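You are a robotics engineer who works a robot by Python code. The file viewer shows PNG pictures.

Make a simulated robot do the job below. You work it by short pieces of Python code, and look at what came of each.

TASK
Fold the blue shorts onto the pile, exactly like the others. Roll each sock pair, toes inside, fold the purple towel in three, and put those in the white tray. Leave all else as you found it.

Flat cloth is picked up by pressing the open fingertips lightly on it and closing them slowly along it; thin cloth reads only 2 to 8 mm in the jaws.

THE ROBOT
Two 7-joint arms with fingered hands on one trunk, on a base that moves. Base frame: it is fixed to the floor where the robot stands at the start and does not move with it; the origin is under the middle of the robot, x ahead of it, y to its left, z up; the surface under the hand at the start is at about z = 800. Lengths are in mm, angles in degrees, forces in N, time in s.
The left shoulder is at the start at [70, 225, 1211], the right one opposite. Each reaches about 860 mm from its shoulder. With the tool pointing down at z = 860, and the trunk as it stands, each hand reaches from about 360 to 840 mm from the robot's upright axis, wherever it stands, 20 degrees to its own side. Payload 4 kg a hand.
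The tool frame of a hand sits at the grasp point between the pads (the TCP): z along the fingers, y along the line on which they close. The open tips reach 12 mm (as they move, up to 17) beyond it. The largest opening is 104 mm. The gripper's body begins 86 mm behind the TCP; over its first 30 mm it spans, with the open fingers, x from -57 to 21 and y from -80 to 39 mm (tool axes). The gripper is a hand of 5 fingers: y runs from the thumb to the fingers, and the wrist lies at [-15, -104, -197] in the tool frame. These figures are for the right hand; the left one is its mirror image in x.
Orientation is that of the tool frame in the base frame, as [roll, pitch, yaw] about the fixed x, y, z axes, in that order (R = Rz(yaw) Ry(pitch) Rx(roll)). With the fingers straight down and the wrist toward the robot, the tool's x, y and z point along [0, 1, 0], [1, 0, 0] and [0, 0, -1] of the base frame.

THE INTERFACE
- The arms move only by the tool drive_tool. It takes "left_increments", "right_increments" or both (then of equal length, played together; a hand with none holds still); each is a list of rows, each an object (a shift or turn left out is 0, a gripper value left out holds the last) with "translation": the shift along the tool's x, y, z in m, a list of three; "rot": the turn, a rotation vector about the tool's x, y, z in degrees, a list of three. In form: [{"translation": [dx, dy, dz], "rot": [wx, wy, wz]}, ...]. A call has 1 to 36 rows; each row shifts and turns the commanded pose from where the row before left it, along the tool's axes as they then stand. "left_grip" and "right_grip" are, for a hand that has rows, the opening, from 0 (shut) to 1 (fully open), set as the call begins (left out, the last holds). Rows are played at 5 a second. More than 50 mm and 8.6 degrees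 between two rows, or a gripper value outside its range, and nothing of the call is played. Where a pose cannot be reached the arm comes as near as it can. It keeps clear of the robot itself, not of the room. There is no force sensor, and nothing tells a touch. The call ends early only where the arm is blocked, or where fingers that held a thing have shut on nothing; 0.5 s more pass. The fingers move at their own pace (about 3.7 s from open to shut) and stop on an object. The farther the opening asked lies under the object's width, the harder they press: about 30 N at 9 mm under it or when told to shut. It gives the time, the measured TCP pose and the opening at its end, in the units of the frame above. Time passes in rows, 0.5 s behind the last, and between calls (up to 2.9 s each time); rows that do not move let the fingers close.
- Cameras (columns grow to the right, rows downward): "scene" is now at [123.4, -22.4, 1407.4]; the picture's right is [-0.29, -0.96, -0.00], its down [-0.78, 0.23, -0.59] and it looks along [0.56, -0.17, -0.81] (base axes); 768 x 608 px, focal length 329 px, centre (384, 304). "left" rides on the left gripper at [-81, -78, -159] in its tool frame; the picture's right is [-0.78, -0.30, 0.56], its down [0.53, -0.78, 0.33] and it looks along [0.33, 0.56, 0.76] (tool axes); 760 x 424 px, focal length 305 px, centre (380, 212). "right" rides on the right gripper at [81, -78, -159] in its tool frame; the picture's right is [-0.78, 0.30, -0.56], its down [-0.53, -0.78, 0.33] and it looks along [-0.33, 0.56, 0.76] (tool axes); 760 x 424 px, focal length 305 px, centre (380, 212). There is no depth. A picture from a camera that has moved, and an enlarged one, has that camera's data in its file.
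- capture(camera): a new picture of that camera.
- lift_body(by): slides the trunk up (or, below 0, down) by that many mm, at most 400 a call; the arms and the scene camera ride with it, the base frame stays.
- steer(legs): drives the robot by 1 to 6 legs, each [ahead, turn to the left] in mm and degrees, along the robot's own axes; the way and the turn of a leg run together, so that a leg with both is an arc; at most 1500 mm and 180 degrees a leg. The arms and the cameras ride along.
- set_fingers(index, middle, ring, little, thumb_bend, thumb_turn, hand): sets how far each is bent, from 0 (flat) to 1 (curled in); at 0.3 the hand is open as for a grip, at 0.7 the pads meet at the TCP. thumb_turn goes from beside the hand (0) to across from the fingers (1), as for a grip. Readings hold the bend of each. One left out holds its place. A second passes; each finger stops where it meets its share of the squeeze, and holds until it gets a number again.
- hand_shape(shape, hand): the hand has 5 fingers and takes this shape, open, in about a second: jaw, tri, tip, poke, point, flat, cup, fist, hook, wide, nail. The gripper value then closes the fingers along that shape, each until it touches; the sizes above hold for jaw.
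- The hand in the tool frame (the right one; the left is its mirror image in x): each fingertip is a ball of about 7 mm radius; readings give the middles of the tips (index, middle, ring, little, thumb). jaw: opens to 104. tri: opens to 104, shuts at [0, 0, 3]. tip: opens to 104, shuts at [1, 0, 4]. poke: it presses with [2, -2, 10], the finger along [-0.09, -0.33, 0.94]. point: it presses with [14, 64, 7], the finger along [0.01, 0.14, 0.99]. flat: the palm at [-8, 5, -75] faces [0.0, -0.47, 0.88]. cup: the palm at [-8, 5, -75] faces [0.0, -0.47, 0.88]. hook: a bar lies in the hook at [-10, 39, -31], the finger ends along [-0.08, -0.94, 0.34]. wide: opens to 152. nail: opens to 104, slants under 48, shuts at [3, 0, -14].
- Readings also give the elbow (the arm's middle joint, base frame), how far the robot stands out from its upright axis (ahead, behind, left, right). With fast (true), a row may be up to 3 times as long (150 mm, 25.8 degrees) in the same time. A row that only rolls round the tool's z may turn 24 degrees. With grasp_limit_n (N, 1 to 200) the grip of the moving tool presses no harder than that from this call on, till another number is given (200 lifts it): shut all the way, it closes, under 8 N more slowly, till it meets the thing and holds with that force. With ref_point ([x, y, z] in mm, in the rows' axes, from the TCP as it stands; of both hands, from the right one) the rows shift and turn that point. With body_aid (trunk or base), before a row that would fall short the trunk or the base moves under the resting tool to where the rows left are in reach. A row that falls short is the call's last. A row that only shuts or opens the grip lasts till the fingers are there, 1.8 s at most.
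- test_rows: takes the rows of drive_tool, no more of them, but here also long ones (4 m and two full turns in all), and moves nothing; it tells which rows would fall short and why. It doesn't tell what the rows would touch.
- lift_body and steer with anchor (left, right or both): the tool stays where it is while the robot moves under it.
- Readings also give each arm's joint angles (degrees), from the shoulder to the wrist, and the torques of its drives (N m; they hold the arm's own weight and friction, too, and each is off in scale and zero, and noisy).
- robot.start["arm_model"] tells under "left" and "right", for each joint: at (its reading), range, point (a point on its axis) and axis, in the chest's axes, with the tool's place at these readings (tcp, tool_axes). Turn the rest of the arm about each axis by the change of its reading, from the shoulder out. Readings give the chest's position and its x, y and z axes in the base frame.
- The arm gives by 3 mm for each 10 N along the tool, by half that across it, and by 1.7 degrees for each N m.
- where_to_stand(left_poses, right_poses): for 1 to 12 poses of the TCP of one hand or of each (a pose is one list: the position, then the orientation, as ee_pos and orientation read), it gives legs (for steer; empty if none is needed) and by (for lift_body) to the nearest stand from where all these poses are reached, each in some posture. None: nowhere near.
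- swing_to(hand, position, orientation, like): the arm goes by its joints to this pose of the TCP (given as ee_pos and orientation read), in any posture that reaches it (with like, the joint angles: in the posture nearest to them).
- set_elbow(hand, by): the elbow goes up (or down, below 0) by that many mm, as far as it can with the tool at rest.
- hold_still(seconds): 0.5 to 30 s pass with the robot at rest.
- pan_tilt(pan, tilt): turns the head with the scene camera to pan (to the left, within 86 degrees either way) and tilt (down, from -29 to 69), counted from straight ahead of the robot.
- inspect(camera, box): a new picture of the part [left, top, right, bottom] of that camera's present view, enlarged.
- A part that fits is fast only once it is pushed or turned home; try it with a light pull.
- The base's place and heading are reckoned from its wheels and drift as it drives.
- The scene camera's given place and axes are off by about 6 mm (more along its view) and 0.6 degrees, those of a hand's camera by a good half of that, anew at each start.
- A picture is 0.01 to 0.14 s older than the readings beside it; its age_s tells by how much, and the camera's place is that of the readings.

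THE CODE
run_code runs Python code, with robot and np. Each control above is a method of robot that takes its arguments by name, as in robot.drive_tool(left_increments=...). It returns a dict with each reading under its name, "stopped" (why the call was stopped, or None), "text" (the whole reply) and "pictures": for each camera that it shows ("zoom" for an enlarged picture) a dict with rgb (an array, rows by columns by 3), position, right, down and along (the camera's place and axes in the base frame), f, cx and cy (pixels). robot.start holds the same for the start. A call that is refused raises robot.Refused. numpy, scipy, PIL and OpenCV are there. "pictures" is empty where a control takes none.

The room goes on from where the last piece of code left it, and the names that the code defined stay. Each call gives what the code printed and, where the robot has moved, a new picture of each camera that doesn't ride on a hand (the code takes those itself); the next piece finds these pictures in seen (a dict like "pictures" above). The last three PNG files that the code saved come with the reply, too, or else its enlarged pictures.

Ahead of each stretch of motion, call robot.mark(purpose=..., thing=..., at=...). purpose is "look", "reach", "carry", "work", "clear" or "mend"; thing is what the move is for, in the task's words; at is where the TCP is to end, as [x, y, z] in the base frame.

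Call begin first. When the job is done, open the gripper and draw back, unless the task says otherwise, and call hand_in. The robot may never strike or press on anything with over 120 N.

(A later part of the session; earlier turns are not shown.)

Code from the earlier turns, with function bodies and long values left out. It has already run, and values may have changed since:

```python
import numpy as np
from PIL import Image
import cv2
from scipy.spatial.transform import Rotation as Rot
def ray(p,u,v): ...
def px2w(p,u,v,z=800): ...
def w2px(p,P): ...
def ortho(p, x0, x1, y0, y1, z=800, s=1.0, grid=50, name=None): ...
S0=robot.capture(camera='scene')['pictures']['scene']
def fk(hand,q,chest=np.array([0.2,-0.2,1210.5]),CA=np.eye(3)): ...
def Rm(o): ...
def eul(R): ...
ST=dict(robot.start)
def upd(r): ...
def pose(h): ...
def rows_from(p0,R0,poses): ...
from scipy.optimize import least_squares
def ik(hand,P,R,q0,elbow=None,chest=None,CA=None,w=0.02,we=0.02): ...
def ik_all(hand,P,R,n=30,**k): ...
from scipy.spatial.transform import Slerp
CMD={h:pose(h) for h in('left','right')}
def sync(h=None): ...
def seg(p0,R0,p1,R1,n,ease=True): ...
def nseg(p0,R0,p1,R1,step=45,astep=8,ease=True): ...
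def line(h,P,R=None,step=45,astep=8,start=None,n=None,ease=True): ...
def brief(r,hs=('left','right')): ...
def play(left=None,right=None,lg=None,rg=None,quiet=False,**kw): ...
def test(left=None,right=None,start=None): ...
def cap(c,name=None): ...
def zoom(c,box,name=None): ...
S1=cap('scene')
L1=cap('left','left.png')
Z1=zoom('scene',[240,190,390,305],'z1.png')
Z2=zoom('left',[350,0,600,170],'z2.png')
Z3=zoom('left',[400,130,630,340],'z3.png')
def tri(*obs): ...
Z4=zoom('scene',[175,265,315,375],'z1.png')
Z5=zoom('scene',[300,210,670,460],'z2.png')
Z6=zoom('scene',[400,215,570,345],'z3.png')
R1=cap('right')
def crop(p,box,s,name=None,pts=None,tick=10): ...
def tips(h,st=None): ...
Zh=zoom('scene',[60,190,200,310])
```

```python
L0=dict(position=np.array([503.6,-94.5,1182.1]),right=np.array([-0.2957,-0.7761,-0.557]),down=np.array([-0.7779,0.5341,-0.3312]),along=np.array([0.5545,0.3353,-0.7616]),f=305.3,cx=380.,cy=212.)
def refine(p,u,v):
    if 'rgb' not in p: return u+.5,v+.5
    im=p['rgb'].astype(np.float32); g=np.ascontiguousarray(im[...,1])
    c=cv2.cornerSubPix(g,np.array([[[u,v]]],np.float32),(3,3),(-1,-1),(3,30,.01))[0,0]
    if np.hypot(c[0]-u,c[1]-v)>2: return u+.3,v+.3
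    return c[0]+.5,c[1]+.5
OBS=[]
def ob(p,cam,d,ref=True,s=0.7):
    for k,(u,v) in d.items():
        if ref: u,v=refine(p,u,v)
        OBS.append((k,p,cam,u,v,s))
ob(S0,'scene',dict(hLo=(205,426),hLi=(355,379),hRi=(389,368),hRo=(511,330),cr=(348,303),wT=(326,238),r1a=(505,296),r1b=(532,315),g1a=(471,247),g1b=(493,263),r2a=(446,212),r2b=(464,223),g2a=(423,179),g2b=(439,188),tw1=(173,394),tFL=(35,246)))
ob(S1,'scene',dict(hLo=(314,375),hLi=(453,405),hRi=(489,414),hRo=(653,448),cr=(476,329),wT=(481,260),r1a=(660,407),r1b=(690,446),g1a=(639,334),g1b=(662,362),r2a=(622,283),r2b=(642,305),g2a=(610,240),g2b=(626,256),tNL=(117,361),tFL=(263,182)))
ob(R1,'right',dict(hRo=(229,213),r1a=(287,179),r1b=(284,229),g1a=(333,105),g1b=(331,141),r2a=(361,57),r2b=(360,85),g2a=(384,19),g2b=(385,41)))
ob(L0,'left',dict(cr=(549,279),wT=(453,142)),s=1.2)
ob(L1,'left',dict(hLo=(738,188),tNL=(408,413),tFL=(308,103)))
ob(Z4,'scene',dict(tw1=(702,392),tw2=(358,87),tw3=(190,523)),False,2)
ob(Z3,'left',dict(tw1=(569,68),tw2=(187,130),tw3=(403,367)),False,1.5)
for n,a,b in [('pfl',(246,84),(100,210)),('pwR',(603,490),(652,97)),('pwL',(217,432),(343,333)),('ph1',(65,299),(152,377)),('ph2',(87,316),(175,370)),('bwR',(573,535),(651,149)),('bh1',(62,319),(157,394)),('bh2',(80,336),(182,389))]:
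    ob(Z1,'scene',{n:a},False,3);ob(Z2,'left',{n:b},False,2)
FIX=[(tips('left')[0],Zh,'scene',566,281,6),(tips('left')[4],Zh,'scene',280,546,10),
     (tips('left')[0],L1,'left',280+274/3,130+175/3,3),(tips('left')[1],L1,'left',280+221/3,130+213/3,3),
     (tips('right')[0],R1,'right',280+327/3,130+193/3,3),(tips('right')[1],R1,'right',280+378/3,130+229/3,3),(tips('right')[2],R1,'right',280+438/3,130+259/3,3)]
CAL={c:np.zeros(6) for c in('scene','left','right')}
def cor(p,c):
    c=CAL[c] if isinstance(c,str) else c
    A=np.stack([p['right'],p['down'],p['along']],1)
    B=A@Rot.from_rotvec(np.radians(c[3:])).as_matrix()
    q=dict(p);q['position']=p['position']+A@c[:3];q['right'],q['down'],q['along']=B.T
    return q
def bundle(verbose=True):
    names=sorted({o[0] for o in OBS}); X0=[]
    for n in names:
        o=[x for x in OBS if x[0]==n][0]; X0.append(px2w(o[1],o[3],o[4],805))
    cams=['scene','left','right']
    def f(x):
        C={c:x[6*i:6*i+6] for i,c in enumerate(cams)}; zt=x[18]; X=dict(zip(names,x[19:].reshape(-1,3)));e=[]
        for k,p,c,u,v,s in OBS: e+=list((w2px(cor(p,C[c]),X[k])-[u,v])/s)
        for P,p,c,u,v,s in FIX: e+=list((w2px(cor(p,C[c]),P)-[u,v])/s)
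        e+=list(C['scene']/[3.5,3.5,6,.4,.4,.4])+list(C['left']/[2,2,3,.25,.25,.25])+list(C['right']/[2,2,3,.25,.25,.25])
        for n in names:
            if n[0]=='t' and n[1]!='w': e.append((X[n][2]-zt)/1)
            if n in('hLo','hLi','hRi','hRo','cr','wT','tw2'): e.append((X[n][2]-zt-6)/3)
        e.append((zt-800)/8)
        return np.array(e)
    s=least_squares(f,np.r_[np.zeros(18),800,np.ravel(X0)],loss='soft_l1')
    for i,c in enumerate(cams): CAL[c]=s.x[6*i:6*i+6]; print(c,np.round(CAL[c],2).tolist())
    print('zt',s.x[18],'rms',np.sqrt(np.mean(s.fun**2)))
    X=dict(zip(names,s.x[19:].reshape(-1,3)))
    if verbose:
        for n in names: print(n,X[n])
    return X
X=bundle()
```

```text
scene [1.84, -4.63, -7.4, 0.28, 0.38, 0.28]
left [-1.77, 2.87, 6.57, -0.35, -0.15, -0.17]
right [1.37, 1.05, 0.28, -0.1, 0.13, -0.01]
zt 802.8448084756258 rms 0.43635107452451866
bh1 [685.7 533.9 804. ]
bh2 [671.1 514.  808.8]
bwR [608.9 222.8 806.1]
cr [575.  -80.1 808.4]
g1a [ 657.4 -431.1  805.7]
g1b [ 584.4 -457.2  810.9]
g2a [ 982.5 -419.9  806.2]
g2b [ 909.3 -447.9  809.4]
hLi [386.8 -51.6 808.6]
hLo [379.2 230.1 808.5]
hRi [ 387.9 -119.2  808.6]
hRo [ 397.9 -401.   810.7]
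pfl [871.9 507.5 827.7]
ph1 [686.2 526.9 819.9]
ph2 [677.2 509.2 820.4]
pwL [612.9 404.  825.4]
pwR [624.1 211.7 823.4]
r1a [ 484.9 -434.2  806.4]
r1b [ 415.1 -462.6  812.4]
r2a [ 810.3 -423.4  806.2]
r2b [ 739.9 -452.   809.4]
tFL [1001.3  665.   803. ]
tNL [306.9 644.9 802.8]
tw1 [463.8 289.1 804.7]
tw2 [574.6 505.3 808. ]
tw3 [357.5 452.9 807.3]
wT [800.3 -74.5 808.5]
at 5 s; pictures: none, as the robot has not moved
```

```python
S0c,S1c,L1c,R1c=cor(S0,'scene'),cor(S1,'scene'),cor(L1,'left'),cor(R1,'right')
Z1c,Z5c,Z6c=cor(Z1,'scene'),cor(Z5,'scene'),cor(Z6,'scene')
print('wall corner L',tri((S1c,247,143),(L1c,263,75)))
print('wall corner R',tri((S0c,603,101),(R1c,597,148)))
print('leg L top',px2w(S1c,165,378,770),'foot',px2w(S1c,255,450,0),px2w(S0c,190,535,0))
print('leg R foot',px2w(S1c,710,565,0),px2w(S0c,585,386,0))
print('table NR',px2w(S0c,762,275,802))
print('tray far-left top',tri((S0c,552,138),(R1c,511,136)),'far-right top',tri((S0c,602,128),(R1c,530,127)))
print('pile far-right',px2w(Z1c,700,137,828),'far-left',px2w(Z1c,246,84,828))
for n,uv in dict(wL=(68,83),wR=(707,183),wbL=(47,130),wbR=(716,236),wmid=(385,148),T=(360,211),cr=(343,527)).items(): print(n,px2w(Z6c,*uv,812 if n in('wL','wR','wbL','wbR') else 806))
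print('chest contour at z=800',[px2w(S1c,u,v,800) for u,v in [(240,540),(306,542),(375,547),(440,565),(480,590),(500,607)]])
ortho(S1c,300,950,-450,650,z=807,s=1.2,name='o.png')
ortho(S0c,300,1100,-1150,-350,z=807,s=1.1,name='o2.png')
```

```text
wall corner L (array([1008.8,  683.3,  926.2]), np.float64(1.8))
wall corner R (array([ 1045.4, -1076.7,   931.1]), np.float64(1.3))
leg L top [309.5 546.8 770. ] foot [345.6 614.1   0. ] [349.7 617.    0. ]
leg R foot [  398.9 -1054.8     0. ] [  403.4 -1066.4     0. ]
table NR [  358.7 -1081.8   802. ]
tray far-left top (array([ 979.8, -863.4,  844.5]), np.float64(25.6)) far-right top (array([ 668.3, -679.3, 1037.6]), np.float64(33.3))
pile far-right [892.4 237.3 828. ] far-left [873.5 508.4 828. ]
wL [868.6 117.7 812. ]
wR [ 874.6 -267.4  812. ]
wbL [821.7 121.5 812. ]
wbR [ 829.5 -269.6  812. ]
wmid [864.7 -81.1 806. ]
T [805.1 -70.5 806. ]
cr [576.3 -79.3 806. ]
chest contour at z=800 [array([ 98. , 237.4, 800. ]), array([121. , 138.6, 800. ]), array([141.5,  35. , 800. ]), array([144.9, -63.5, 800. ]), array([ 131.5, -122.8,  800. ]), array([ 120.4, -151.1,  800. ])]
at 5 s; pictures: o.png, o2.png
```

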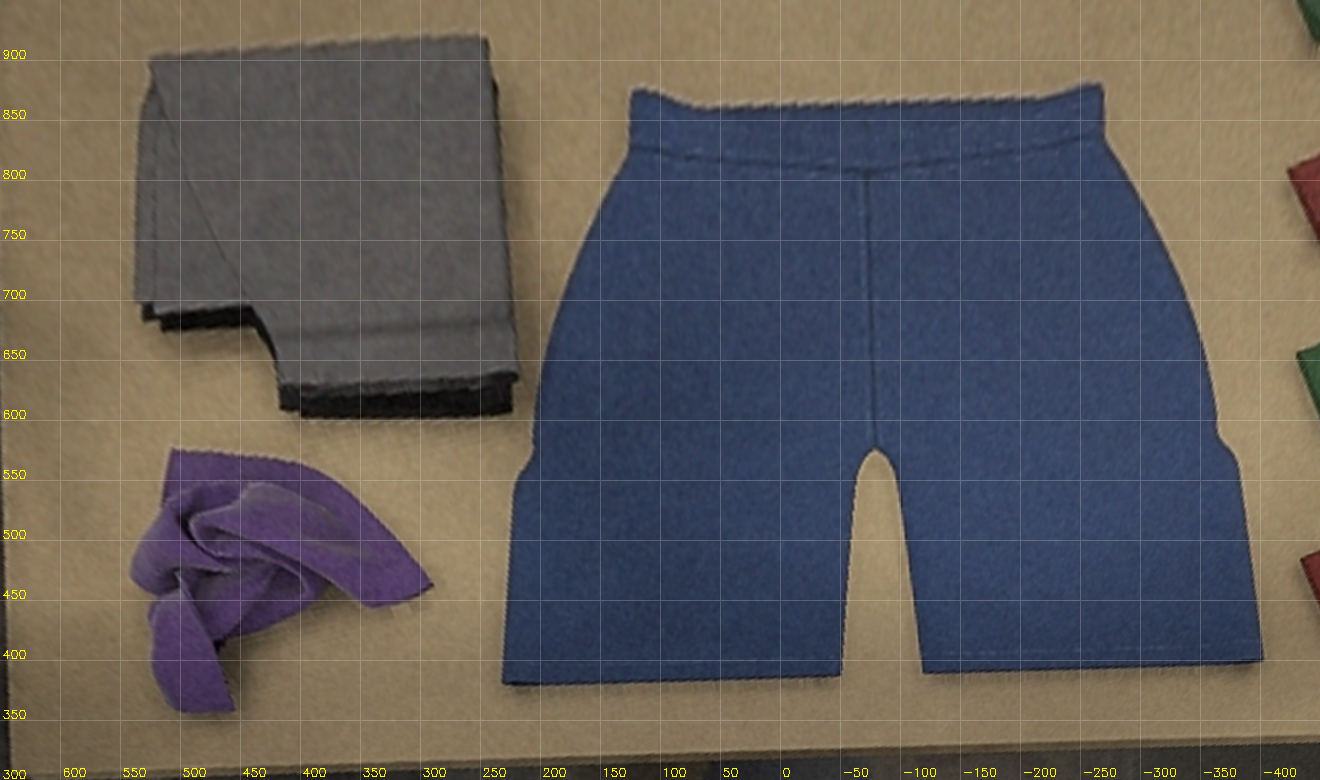

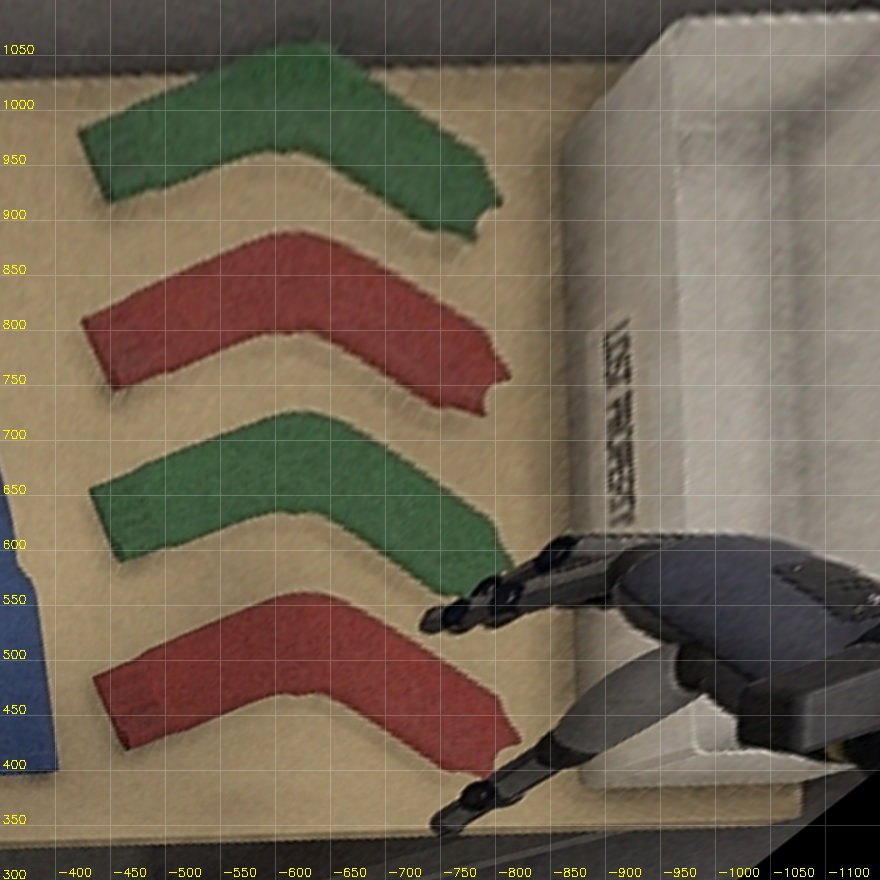

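```python
def Rz(a): return Rot.from_euler('z',a,degrees=True).as_matrix()
def toolR(dirdeg,pitch=0,side=0):
    # dirdeg: direction thumb->fingers in the base frame; pitch>0: fingers' z leans toward dir; side>0: z leans toward tool +x
    R=Rm([180,0,90+dirdeg])
    return R@Rot.from_euler('x',-pitch,degrees=True).as_matrix()@Rot.from_euler('y',side,degrees=True).as_matrix()
print(np.round(toolR(0,20),2).tolist(), np.round(toolR(-90,0,20),2).tolist())
def reachd(h,P,R,b,zc=1211):
    sg=1 if h=='left' else -1
    sh=np.array([b[0],b[1],zc])+Rz(b[2])@np.array([70,225*sg,0])
    w=np.array(P)+R@np.array([15*sg,-104,-197])
    camp=np.array(P)+R@np.array([-81*sg,-78,-159])
    return round(np.linalg.norm(w-sh)), (Rz(-b[2])@(camp-np.array([b[0],b[1],0]))).round().tolist()
for b in [(100,-20,-20),(110,-25,-25),(100,40,-25),(100,0,-15),(110,80,-30)]:
    for zc in (1211,1140):
        print(b,zc,'L',[reachd('left',P,R,b,zc)[0] for P,R in [([845,-248,812],toolR(-90,0,25)),([845,-248,812],toolR(-70,0,15)),([840,100,820],toolR(-90,0,25)),([840,100,820],toolR(-70,0,15))]],
          'R',[reachd('right',P,toolR(90),b,zc) for P in [(430,-378,812),(425,-85,1000),(410,210,820)]])
```

```text
[[0.0, 0.94, 0.34], [1.0, -0.0, -0.0], [0.0, 0.34, -0.94]] [[0.94, 0.0, 0.34], [0.0, -1.0, -0.0], [0.34, 0.0, -0.94]]
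(100, -20, -20) 1211 L [653, 659, 568, 563] R [(468, [383.0, -325.0, 971.0]), (358, [278.0, -51.0, 1159.0]), (530, [163.0, 221.0, 979.0])]
(100, -20, -20) 1140 L [633, 641, 546, 542] R [(442, [383.0, -325.0, 971.0]), (362, [278.0, -51.0, 1159.0]), (509, [163.0, 221.0, 979.0])]
(110, -25, -25) 1211 L [623, 629, 545, 540] R [(475, [399.0, -290.0, 971.0]), (369, [270.0, -26.0, 1159.0]), (539, [132.0, 235.0, 979.0])]
(110, -25, -25) 1140 L [603, 610, 523, 518] R [(449, [399.0, -290.0, 971.0]), (373, [270.0, -26.0, 1159.0]), (518, [132.0, 235.0, 979.0])]
(100, 40, -25) 1211 L [664, 672, 552, 549] R [(516, [435.0, -344.0, 971.0]), (372, [307.0, -81.0, 1159.0]), (505, [169.0, 180.0, 979.0])]
(100, 40, -25) 1140 L [645, 653, 529, 528] R [(492, [435.0, -344.0, 971.0]), (376, [307.0, -81.0, 1159.0]), (482, [169.0, 180.0, 979.0])]
(100, 0, -15) 1211 L [682, 689, 582, 579] R [(463, [359.0, -376.0, 971.0]), (334, [278.0, -94.0, 1159.0]), (504, [187.0, 187.0, 979.0])]
(100, 0, -15) 1140 L [663, 671, 561, 559] R [(437, [359.0, -376.0, 971.0]), (339, [278.0, -94.0, 1159.0]), (481, [187.0, 187.0, 979.0])]
(110, 80, -30) 1211 L [660, 668, 530, 528] R [(548, [475.0, -345.0, 971.0]), (384, [324.0, -93.0, 1159.0]), (488, [164.0, 155.0, 979.0])]
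(110, 80, -30) 1140 L [640, 650, 507, 506] R [(526, [475.0, -345.0, 971.0]), (388, [324.0, -93.0, 1159.0]), (464, [164.0, 155.0, 979.0])]
at 5 s; pictures: none, as the robot has not moved
```

```python
pl=line('left',[580,230,1040],toolR(-65,0,25)); pr=line('right',[450,-300,1060],toolR(115))
n=max(len(pl),len(pr)); pl=line('left',[580,230,1040],toolR(-65,0,25),n=n); pr=line('right',[450,-300,1060],toolR(115),n=n)
test(pl,pr)
for h,P,R in [('left',[580,230,1040],toolR(-65,0,25)),('right',[450,-300,1060],toolR(115))]:
    print(h)
    for q,e,m in ik_all(h,P,R,n=20): print(q,e,round(m))
```

```text
every row is in reach
left fingertips at the last pose, as now bent (base frame): [[600.0, 176.0, 1035.0], [615.0, 182.0, 1041.0], [628.0, 187.0, 1052.0], [632.0, 192.0, 1076.0], [555.0, 284.0, 1038.0]]
right fingertips at the last pose, as now bent (base frame): [[420.0, -250.0, 1058.0], [435.0, -242.0, 1057.0], [450.0, -234.0, 1061.0], [465.0, -230.0, 1080.0], [475.0, -353.0, 1058.0]]
left
[-37.6 147.   14.6 107.9  -9.8   6.6  98. ] [ 255.5  400.7 1420.7] 0
[134.  -21.4 147.  108.  104.6  60.3  24. ] [ 305.5  114.7 1414.8] 0
[134.  -21.4 147.  108.  104.6  60.3  24. ] [ 305.5  114.7 1414.8] 0
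[-44.2 134.3  29.8 108.  107.  -17.4 -27.8] [ 248.   454.5 1369. ] 13
[ 134.    47.7 -147.   108.   -76.7   19.8  154.4] [ 247.1  462.2 1358.5] 0
[-53.1 126.6  44.1 108.   95.4 -27.3 -22.6] [ 244.9  481.7 1324.3] 13
[ 98.3  61.4 -97.9 108.  -96.6  45.6 157.1] [ 244.   505.4 1233.5] 15
[  78.3   60.6  -72.7  108.  -102.1   55.7  155. ] [ 246.3  503.2 1180.5] 17
[  60.4   55.1  -48.8  108.  -108.2   66.9  151.5] [ 251.1  487.4 1122.9] 20
[ 44.8  40.5 -22.9 108.   61.  -84.2 -36.3] [ 263.2  433.8 1042.3] 31
[  44.1   39.2  -21.3  108.  -120.    85.6  143. ] [ 264.4  428.3 1037. ] 29
[ 40.7  29.6 -11.5 108.   52.9 -94.4 -42.9] [ 273.   385.  1004.6] 21
[  41.3   -1.3   13.6  108.    23.3 -115.   -69.5] [302.3 222.5 975.7] 0
right
[ 135.1   -2.8  147.    93.  -135.8  -87.5 -163.1] [ 315.  -219.5 1432.8] 0
[-35.4 147.    3.8  93.    0.4  72.1  53.7] [ 247.  -403.4 1425.5] 0
[-35.4 147.    3.8  93.    0.4  72.1  53.7] [ 247.  -403.4 1425.5] 0
[112.5 -21.4 112.1  93.   69.2 113.3  -0. ] [ 362.9 -121.7 1324.1] 2
[110.7 -22.  109.8  93.   70.6 115.   -0.7] [ 365.  -118.6 1315.5] 0
[ 114.4   63.3 -114.7   93.   137.6  -86.2  -90.3] [ 223.1 -511.5 1271.1] 26
[ 112.4   63.7 -112.    93.   -43.4   86.9   90.4] [ 223.1 -512.5 1265.9] 28
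[ 107.9   64.4 -105.9   93.   134.6  -88.4  -88. ] [ 223.9 -514.  1255. ] 27
[ 98.6  65.1 -93.4  93.  -49.2  91.6  94.9] [ 225.4 -515.7 1233.3] 23
[ 90.1  64.9 -82.1  93.  127.5 -94.5 -82.7] [ 227.7 -515.3 1214. ] 20
[ 76.4  63.1 -63.4  93.  -57.9 100.  101.1] [ 232.8 -510.9 1180.8] 15
[ 67.   60.1 -49.7  93.  -62.4 104.9 104. ] [ 238.5 -503.3 1153.4] 10
[ 55.2  52.1 -29.3  93.  -70.6 115.  108.7] [ 252.7 -479.1 1105. ] 0
at 5 s; pictures: scene
```

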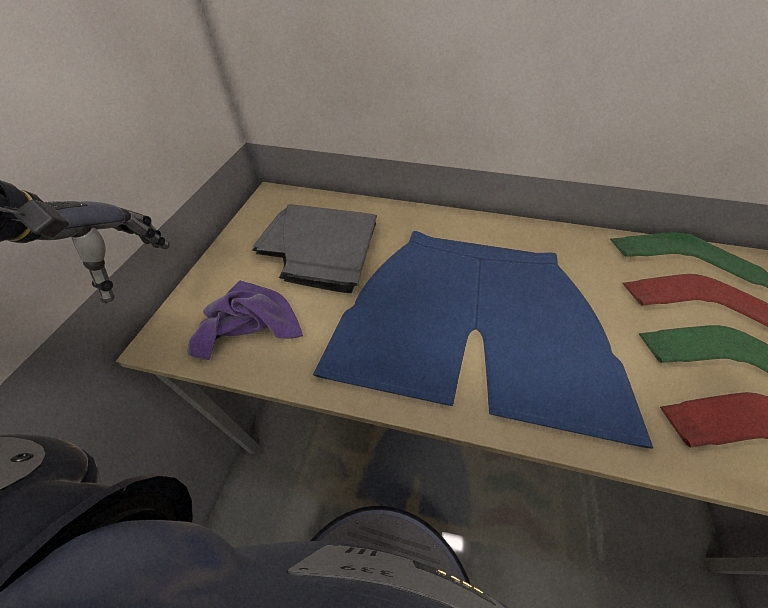

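```python
robot.mark(purpose='reach',thing='blue shorts',at=[430,-378,812])
r=play(pl,pr,lg=0.75,rg=0.75)
print(r['left_fingertips'],r['right_fingertips'],r['stands out'])
L2=cap('left','left.png');R2=cap('right','right.png')
```

```text
t 9.5 stopped None chest [-0.0, 0.0, 1209.5] base [1.1, 0.7, 0.2]
  left [579.2, 229.8, 1040.5] [-180.0, -24.9, 25.2] w 78.0 q [54.3, 51.4, -39.5, 108.1, 68.8, -72.5, -30.2] elbow [254.0, 475.0, 1096.0] cmd-meas [ 0.8  0.2 -0.5]
  right [450.1, -299.0, 1060.3] [179.8, 0.0, -155.0] w 78.0 q [62.9, 57.9, -43.0, 92.9, -64.5, 107.9, 105.8] elbow [243.0, -497.0, 1137.0] cmd-meas [-0.1 -1.  -0.3]
[[-6.4, 45.8, 3.7], [11.2, 46.7, 3.8], [26.7, 47.9, 0.2], [43.3, 47.7, -13.8], [-0.2, -46.3, 4.2]] [[6.7, 45.7, 4.1], [-10.6, 46.0, 4.3], [-27.2, 46.2, -0.3], [-42.9, 47.5, -14.3], [-0.6, -47.1, 2.8]] [640.0, 270.0, 560.0, 570.0]
at 9 s; pictures: scene, left.png, right.png
```

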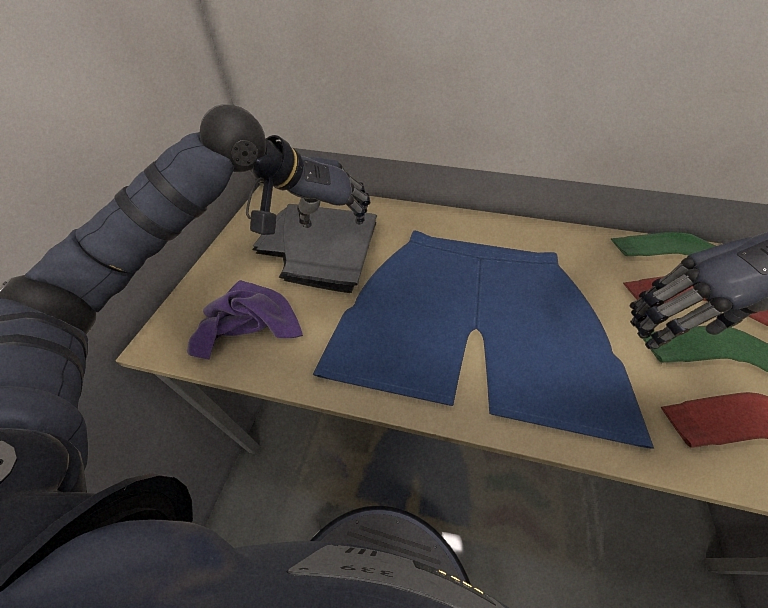

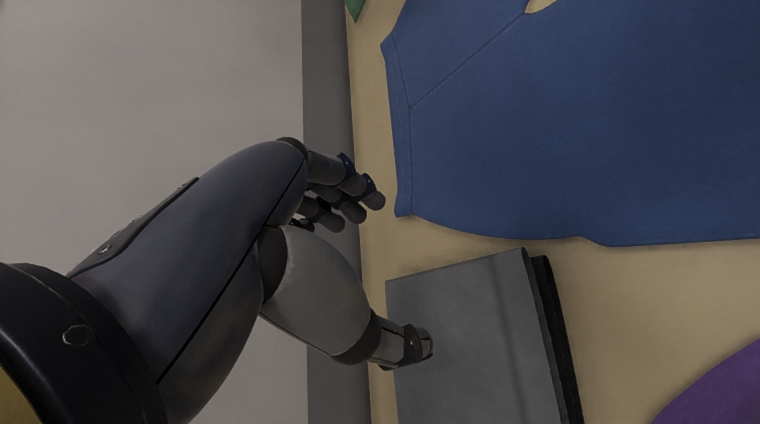

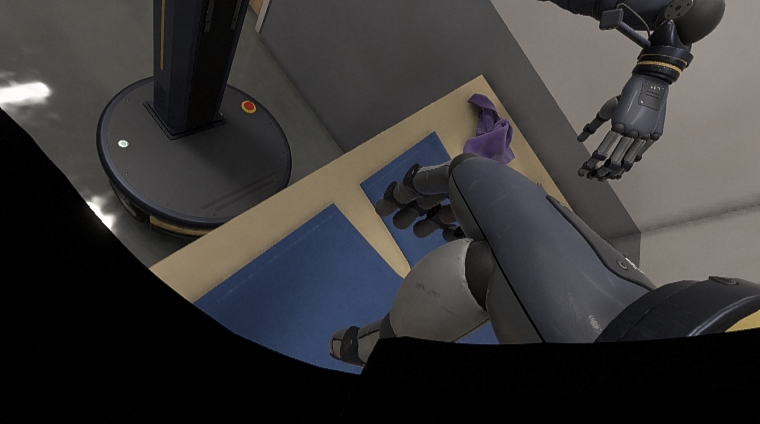

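```python
R2c=cor(R2,'right')
print([w2px(R2c,[100,0,z]) for z in (700,800,850,900,950)], px2w(R2c,222,120,200),px2w(R2c,172,138,200),px2w(R2c,146,103,200))
robot.mark(purpose='reach',thing='blue shorts',at=[430,-378,812])
r=upd(robot.steer(legs=[[115,-25]])); sync(); brief(r)
r=upd(robot.pan_tilt(pan=17,tilt=54)); sync()
S2=cor(cap('scene'),'scene')
ortho(S2,300,950,-500,600,z=807,s=1.2,name='o.png');
```

```text
[array([269.,  81.]), array([284.5,  44.9]), array([293.9,  22.9]), array([304.8,  -2.5]), array([317.6, -32.3])] [-101.1  117.5  200. ] [-92.3 -58.1 200. ] [-223.9  -57.1  200. ]
t 11.7 stopped None chest [112.8, -23.3, 1209.6] base [113.5, -25.0, -23.4]
  left [735.9, -43.9, 1040.5] [180.0, -25.0, 1.3] w 78.0 q [54.3, 51.4, -39.5, 108.1, 68.9, -72.4, -30.6] elbow [536.0, 310.0, 1096.0] cmd-meas [0. 0. 0.]
  right [405.7, -477.8, 1060.9] [180.0, 0.1, -178.6] w 78.0 q [62.9, 58.0, -42.9, 93.1, -64.6, 107.9, 105.8] elbow [137.0, -577.0, 1138.0] cmd-meas [0. 0. 0.]
at 13 s; pictures: scene, o.png
```

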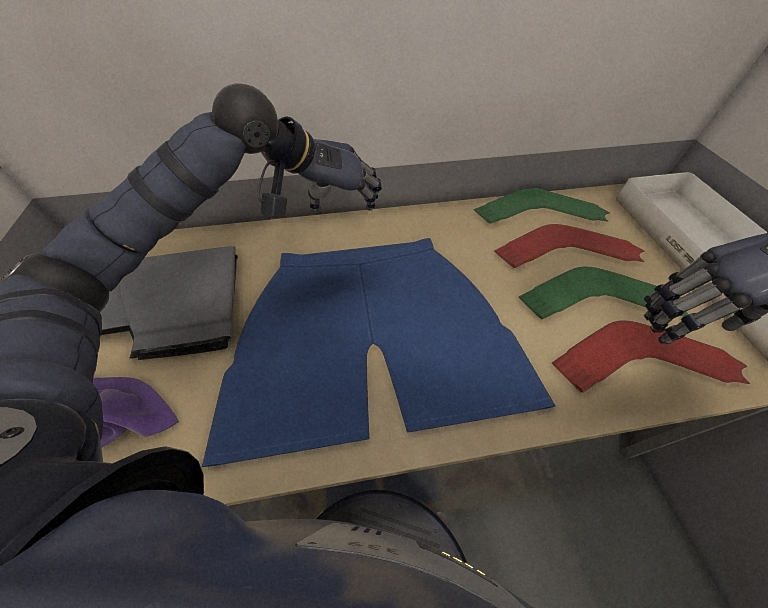

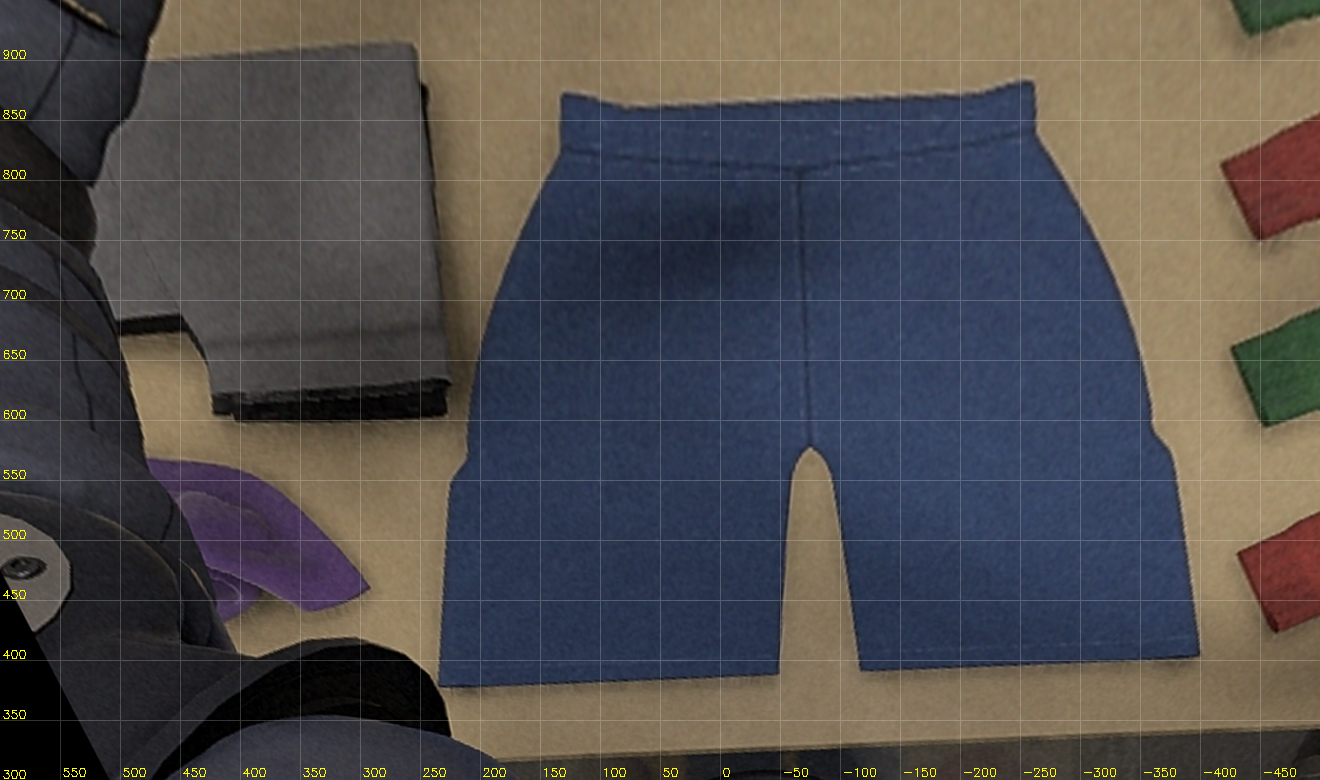

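```python
RL=toolR(-88,0,25); RR=toolR(92)
GL=np.array([846,-253.5,815.]); GR=np.array([426,-386.5,813.])
def path(h,wps,step=45,astep=8,n=None,start=None):
    """smooth path through waypoints [(P,R)], corner-rounded by a B-spline-like filter"""
    p0,R0=start if start is not None else CMD[h]
    P=[p0]+[np.array(w[0],float) for w in wps]; Rs=[R0]
    for w in wps: Rs.append(w[1] if len(w)>1 and w[1] is not None else Rs[-1])
    d=[max(np.linalg.norm(P[i+1]-P[i])/step,np.degrees(Rot.from_matrix(Rs[i].T@Rs[i+1]).magnitude())/astep,1e-3) for i in range(len(P)-1)]
    s=np.r_[0,np.cumsum(d)]; n=n or max(1,int(np.ceil(s[-1]*1.3)))
    t=np.arange(1,n+1)/n; t=(0.5*t+0.5*(0.5-0.5*np.cos(np.pi*t)))*s[-1]; t[-1]=s[-1]
    sl=Slerp(s,Rot.from_matrix(Rs)); P=np.array(P)
    def at(x): return np.array([np.interp(x,s,P[:,k]) for k in range(3)])
    out=[]
    for x in t:
        w=min(0.7,x,s[-1]-x)
        out.append((np.mean([at(x+u*w) for u in np.linspace(-1,1,7)],0),sl(min(x,s[-1])).as_matrix()))
    return out
def both(wl,wr,**k):
    n=max(len(path('left',wl,**k)),len(path('right',wr,**k)))
    return path('left',wl,n=n,**k),path('right',wr,n=n,**k)
pl,pr=both([(GL+[0,0,55],RL),(GL+[0,0,14],RL)],[(GR+[0,0,55],RR),(GR+[0,0,14],RR)])
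test(pl,pr)
```

```text
every row is in reach
left fingertips at the last pose, as now bent (base frame): [[844.0, -299.0, 823.0], [859.0, -299.0, 830.0], [872.0, -299.0, 840.0], [881.0, -299.0, 860.0], [846.0, -206.0, 826.0]]
right fingertips at the last pose, as now bent (base frame): [[418.0, -341.0, 823.0], [435.0, -340.0, 823.0], [451.0, -339.0, 827.0], [467.0, -338.0, 841.0], [428.0, -433.0, 824.0]]
at 13 s; pictures: scene
```

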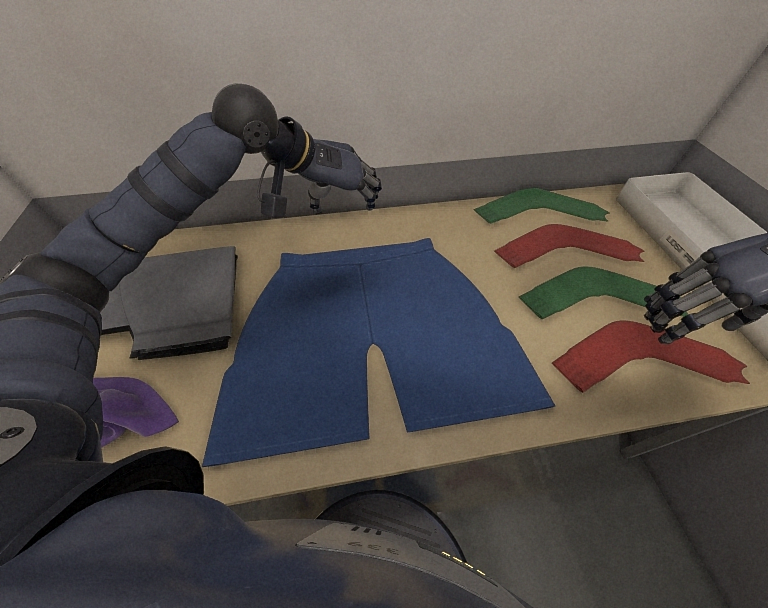

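```python
r=play(pl,pr)
print(r['left_joint torques'],r['right_joint torques'],r['left_fingertips'],r['right_fingertips'])
L3=cor(cap('left','left.png'),'left');R3=cor(cap('right','right.png'),'right')
```

```text
t 15.2 stopped None chest [113.2, -24.0, 1210.0] base [113.5, -25.0, -23.4]
  left [845.8, -253.7, 828.7] [-179.9, -25.2, 1.8] w 78.0 q [60.6, 5.8, -50.2, 35.2, 59.1, -42.4, -59.1] elbow [543.0, 54.1, 1059.0] cmd-meas [0.2 0.2 0.3]
  right [425.6, -386.9, 826.7] [-180.0, -0.1, -178.1] w 78.0 q [43.7, 50.1, -57.9, 94.3, -81.3, 80.0, 96.9] elbow [140.0, -545.0, 1055.0] cmd-meas [0.4 0.4 0.3]
[19.96, -0.51, 3.73, 3.6, 0.4, 0.83, 0.32] [11.65, 5.8, 6.27, 3.23, 0.64, -0.21, 0.07] [[-6.4, 45.8, 3.7], [11.2, 46.7, 3.8], [26.7, 47.9, 0.2], [43.3, 47.7, -13.8], [-0.2, -46.3, 4.2]] [[6.7, 45.7, 4.1], [-10.6, 46.0, 4.3], [-27.2, 46.2, -0.3], [-42.9, 47.5, -14.3], [-0.6, -47.1, 2.8]]
at 15 s; pictures: scene, left.png, right.png
```

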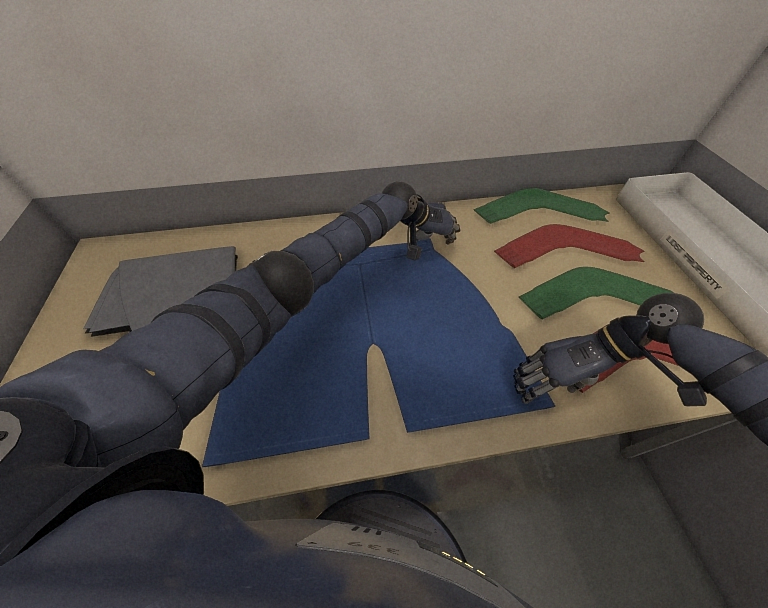

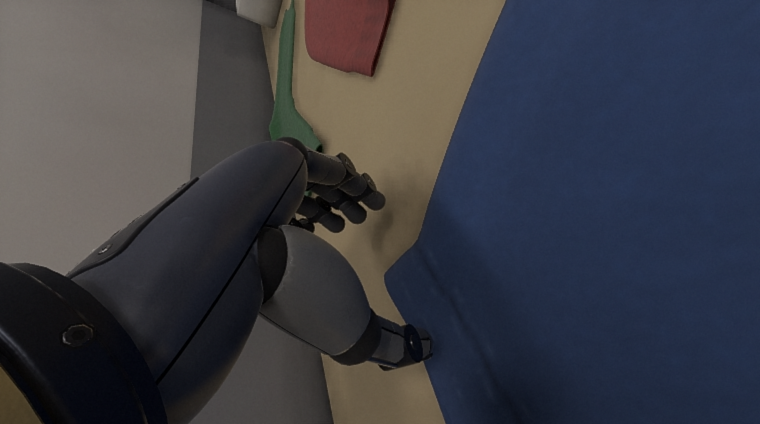

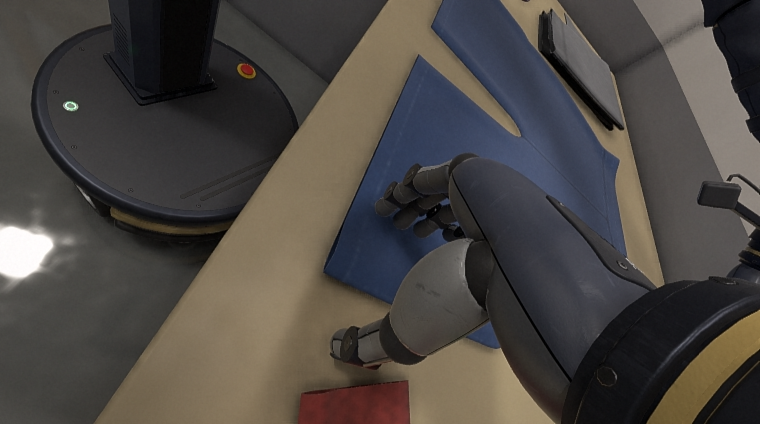

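```python
print('hem corner',tri((R3,323,271),(S2,555,406.5)),px2w(R3,323,271,808))
print('waist corner',tri((L3,384,276),(S2,430,238)),px2w(L3,384,276,812),'band',tri((L3,418,243),(S2,434,249)))
print('hem inner',tri((R3,418,54),(S2,407.5,432)),'crotch',tri((R3,521,136),(S2,374.5,344)))
def jac(h):
    q=np.array(ST[h+'_joint angles']);ch=np.array(ST['chest position']);CA=np.array(ST['chest axes']).T
    t0,R0,_=fk(h,q,ch,CA);J=np.zeros((6,7))
    for i in range(7):
        d=q.copy();d[i]+=0.1;t,R,_=fk(h,d,ch,CA)
        J[:3,i]=(t-t0)/1000/np.radians(.1);J[3:,i]=Rot.from_matrix(R@R0.T).as_rotvec()/np.radians(.1)
    return J
T0={h:np.array(ST[h+'_joint torques']) for h in('left','right')}
def force(h):
    return -np.linalg.lstsq(jac(h)[:3].T,np.array(ST[h+'_joint torques'])-T0[h],rcond=None)[0]
def rep(hs=('left','right')):
    for h in hs: print(h,'z',ST[h+'_ee_pos'],'d',np.array(ST[h+'_ee_pos'])-CMD[h][0],'F',force(h),'w',ST[h+'_width'],'tips',np.array(ST[h+'_fingertips'])[[0,1,4]].tolist())
play(line('left',GL+[0,0,2],n=2),line('right',GR+[0,0,2],n=2),quiet=True); rep()
```

```text
hem corner (array([ 403. , -398.9,  807.6]), np.float64(0.0)) [ 402.9 -399.1  808. ]
waist corner (array([ 881.2, -261.3,  807.5]), np.float64(0.5)) [ 874.4 -258.7  812. ] band (array([ 837.2, -262.5,  807.6]), np.float64(1.4))
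hem inner (array([ 391.9, -117.9,  804.2]), np.float64(0.2)) crotch (array([578. , -78.3, 804.7]), np.float64(0.0))
left z [845.7, -253.7, 817.2] d [-0.3 -0.2  0.2] F [ 1.6 -0.4 -1.5] w 78.0 tips [[-6.4, 45.8, 3.7], [11.2, 46.7, 3.8], [-0.2, -46.3, 4.2]]
right z [425.8, -386.3, 814.8] d [-0.2  0.2 -0.2] F [-1.6 -0.7  2.1] w 78.0 tips [[6.7, 45.7, 4.1], [-10.6, 46.0, 4.3], [-0.6, -47.1, 2.8]]
at 16 s; pictures: scene
```

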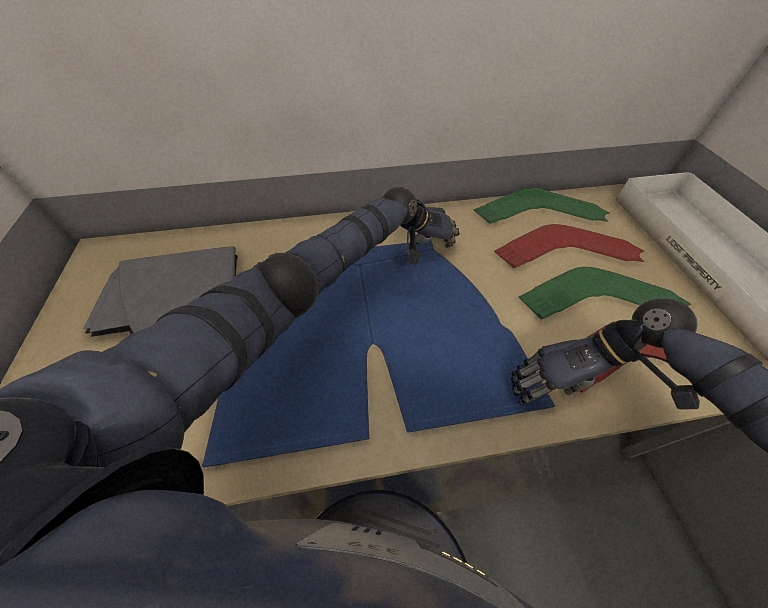

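```python
T0={h:np.array(ST[h+'_joint torques']) for h in('left','right')}
play(line('left',GL+[0,0,-2],n=1),line('right',GR+[0,0,-2],n=1),quiet=True); rep()
```

```text
left z [845.7, -253.3, 814.1] d [-0.3  0.2  1.1] F [-0.2  1.3  3.4] w 78.0 tips [[-6.4, 45.8, 3.7], [11.2, 46.7, 3.8], [-0.2, -46.3, 4.2]]
right z [426.0, -385.9, 813.1] d [0.  0.6 2.1] F [0.3 0.6 3.8] w 77.5 tips [[6.7, 45.7, 4.1], [-10.6, 46.0, 4.3], [-0.6, -47.1, 2.8]]
at 17 s; pictures: scene
```

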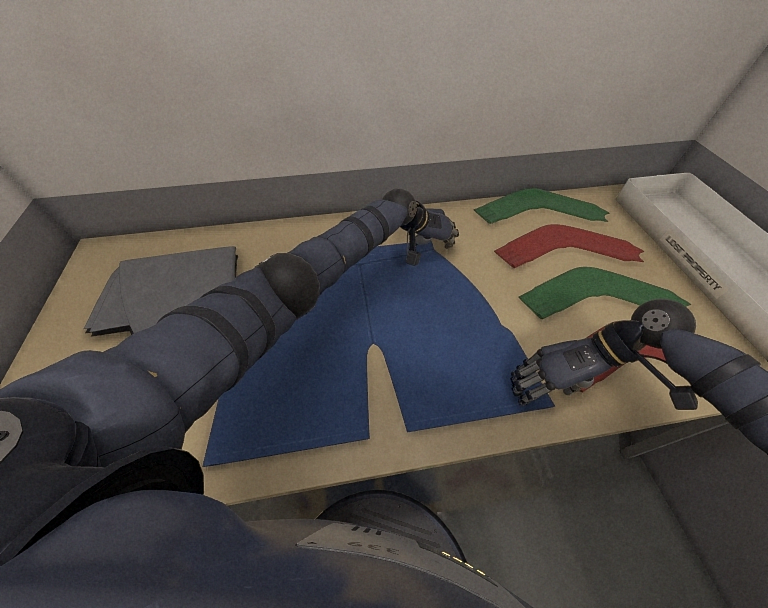

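```python
robot.mark(purpose='work',thing='blue shorts',at=[846,-220,813])
RRg=toolR(92,1.5)
pl=line('left',GL+[-1,33,-2.5],n=13,ease=False); pr=line('right',GR+[-1,33,-2.5],RRg,n=13,ease=False)
pl+=[pl[-1]]*2; pr+=[pr[-1]]*2
r=play(pl,pr,lg=0,rg=0,quiet=True); rep()
zoom('left',[230,130,530,400],'left.png');zoom('right',[230,130,530,400],'right.png');
```

```text
left z [844.3, -221.2, 816.0] d [-0.7 -0.7  3.5] F [-3.4 -1.   6.3] w 0.0 tips [[-5.4, 7.4, 4.7], [11.0, 0.8, 4.5], [0.0, -14.9, 4.6]]
right z [425.6, -352.7, 814.7] d [0.6 0.8 4.2] F [1.8 2.1 5.9] w 0.0 tips [[5.9, 9.3, 5.3], [-11.5, 5.5, 5.5], [-0.2, -11.1, 3.4]]
at 20 s; pictures: scene, left.png, right.png
```

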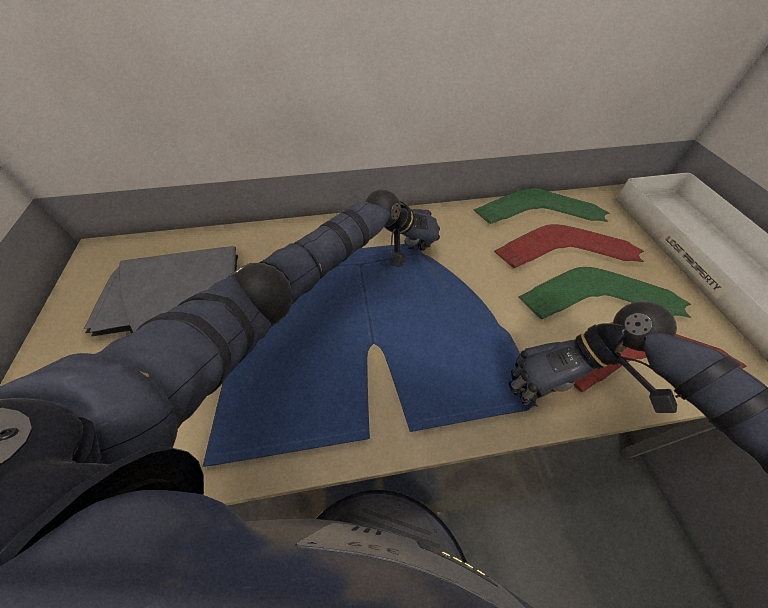

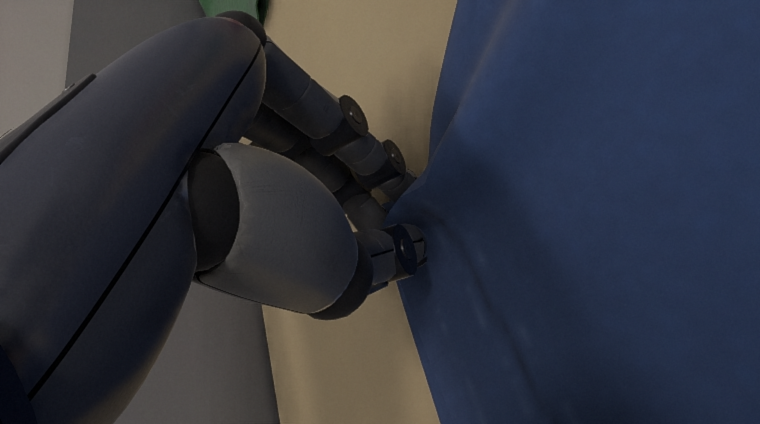

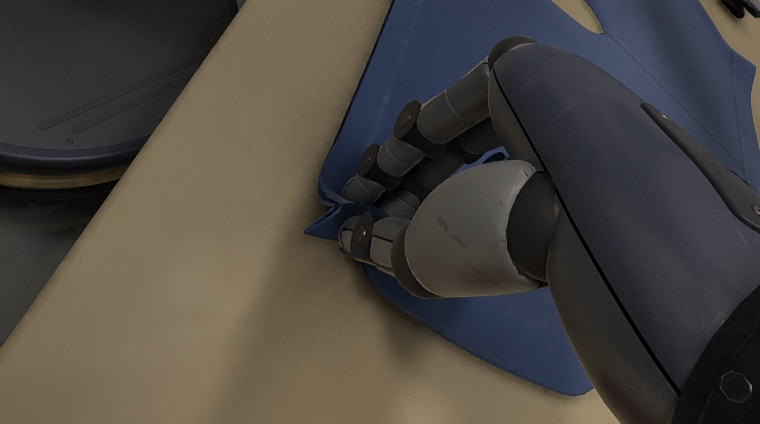

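```python
def arc(p0,p1,R0,R1,hgt,n,pw=1.0):
    sl=Slerp([0,1],Rot.from_matrix([R0,R1]));out=[]
    for i in range(1,n+1):
        t=i/n; ph=np.pi*t; s=0.5-0.5*np.cos(ph)
        out.append((p0+(np.array(p1,float)-p0)*s+np.array([0,0,hgt*np.sin(ph)**pw]),sl(s).as_matrix()))
    return out
EL=np.array([836,62,834.]);ER=np.array([409,170,834.])
AL=arc(CMD['left'][0],EL,CMD['left'][1],toolR(-88,25,20),100,26,1.2)
AR=arc(CMD['right'][0],ER,CMD['right'][1],toolR(92,-20),175,26,1.2)
test(AL,AR)
```

```text
right hand would fall short: row 19, 20, 21, 22, 23, 24, 25 (row 19: the arm would meet the robot's body; short by 10.0 mm and 0.0 degrees; no clear posture reaches the last pose from here; with body_aid the robot looks for a place from which the rows are in reach)
left fingertips at the last pose, as now bent (base frame): [[832.0, 53.0, 831.0], [848.0, 60.0, 835.0], [861.0, 66.0, 842.0], [871.0, 72.0, 859.0], [837.0, 71.0, 828.0]]
right fingertips at the last pose, as now bent (base frame): [[402.0, 176.0, 827.0], [422.0, 174.0, 828.0], [436.0, 171.0, 832.0], [451.0, 177.0, 844.0], [408.0, 162.0, 832.0]]
at 21 s; pictures: scene
```

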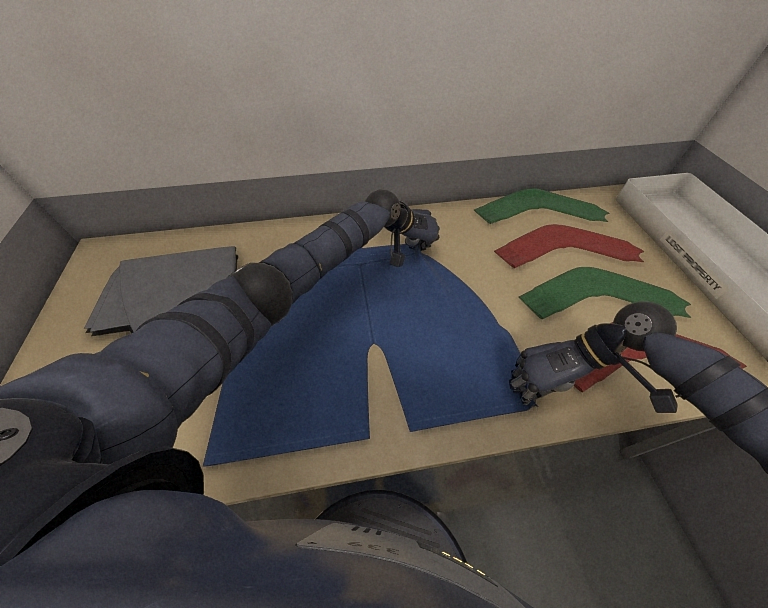

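```python
for pit in (0,-10):
    AR=arc(CMD['right'][0],ER+[0,0,-4],CMD['right'][1],toolR(92,pit),175,26,1.2)
    test(AL,AR)
```

```text
right hand would fall short: row 24, 25 (row 24: the arm would meet the robot's body; short by 10.0 mm and 0.0 degrees; no clear posture reaches the last pose from here; it does with the tool turned by [15.0, 1.0, 0.0] degrees about the base axes; with body_aid the robot looks for a place from which the rows are in reach)
left fingertips at the last pose, as now bent (base frame): [[832.0, 53.0, 831.0], [848.0, 60.0, 835.0], [861.0, 66.0, 842.0], [871.0, 72.0, 859.0], [837.0, 71.0, 828.0]]
right fingertips at the last pose, as now bent (base frame): [[402.0, 177.0, 826.0], [422.0, 176.0, 826.0], [436.0, 171.0, 829.0], [451.0, 173.0, 842.0], [408.0, 162.0, 826.0]]
right hand would fall short: row 21, 22, 23, 24, 25 (row 21: the arm would meet the robot's body; short by 9.0 mm and 0.0 degrees; no clear posture reaches the last pose from here; it does with the tool turned by [30.0, 1.0, 0.0] degrees about the base axes; with body_aid the robot looks for a place from which the rows are in reach)
left fingertips at the last pose, as now bent (base frame): [[832.0, 53.0, 831.0], [848.0, 60.0, 835.0], [861.0, 66.0, 842.0], [871.0, 72.0, 859.0], [837.0, 71.0, 828.0]]
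right fingertips at the last pose, as now bent (base frame): [[402.0, 177.0, 825.0], [422.0, 176.0, 825.0], [436.0, 172.0, 829.0], [451.0, 175.0, 842.0], [408.0, 162.0, 827.0]]
at 21 s; pictures: scene
```

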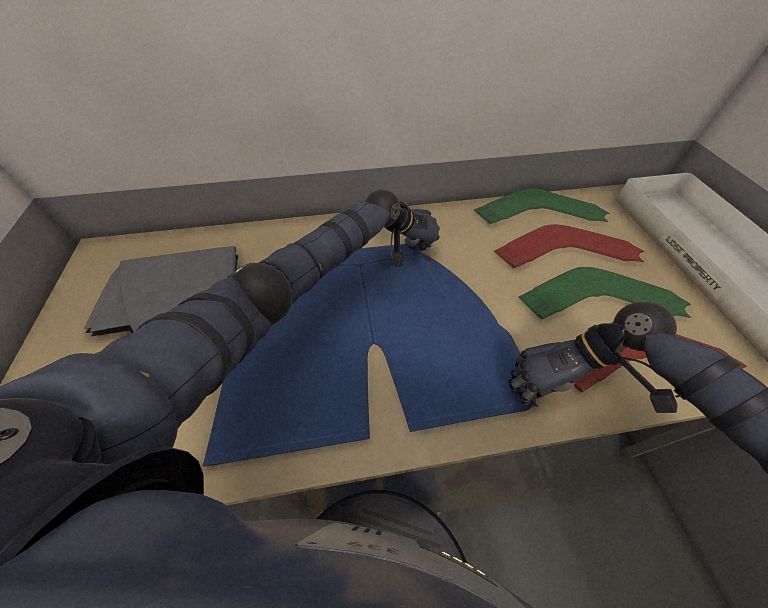

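```python
AR=arc(CMD['right'][0],ER,CMD['right'][1],toolR(92,-20),175,26,1.2)
robot.mark(purpose='work',thing='blue shorts',at=ER.tolist())
r=play(AL[:14],AR[:14]); rep()
cap('left','left.png');cap('right','right.png');
```

```text
t 24.0 stopped None chest [113.2, -23.1, 1208.9] base [113.5, -25.0, -23.4]
  left [840.1, -61.4, 924.9] [164.9, -21.8, 7.5] w 0.0 q [45.1, 40.8, -35.4, 76.6, 80.9, -51.6, -61.0] elbow [527.0, 267.0, 1039.0] cmd-meas [-0.1 -0.8 -1.2]
  right [415.7, -59.4, 996.5] [-169.5, 0.0, -177.9] w 0.0 q [67.9, 7.7, -70.9, 116.9, -98.0, 87.3, 168.1] elbow [359.0, -404.0, 1091.0] cmd-meas [ 0.3 -0.8  0.6]
left z [840.1, -61.4, 924.9] d [0.1 0.8 1.2] F [  4.4 -10.6  -1.6] w 0.0 tips [[-6.4, 5.5, 5.6], [10.9, 1.5, 4.8], [0.0, -10.5, 2.5]]
right z [415.7, -59.4, 996.5] d [-0.3  0.8 -0.6] F [ -3.8 -13.7  -1.2] w 0.0 tips [[6.7, 8.3, 4.7], [-14.3, 5.8, 4.1], [0.3, -7.1, 4.6]]
at 24 s; pictures: scene, left.png, right.png
```

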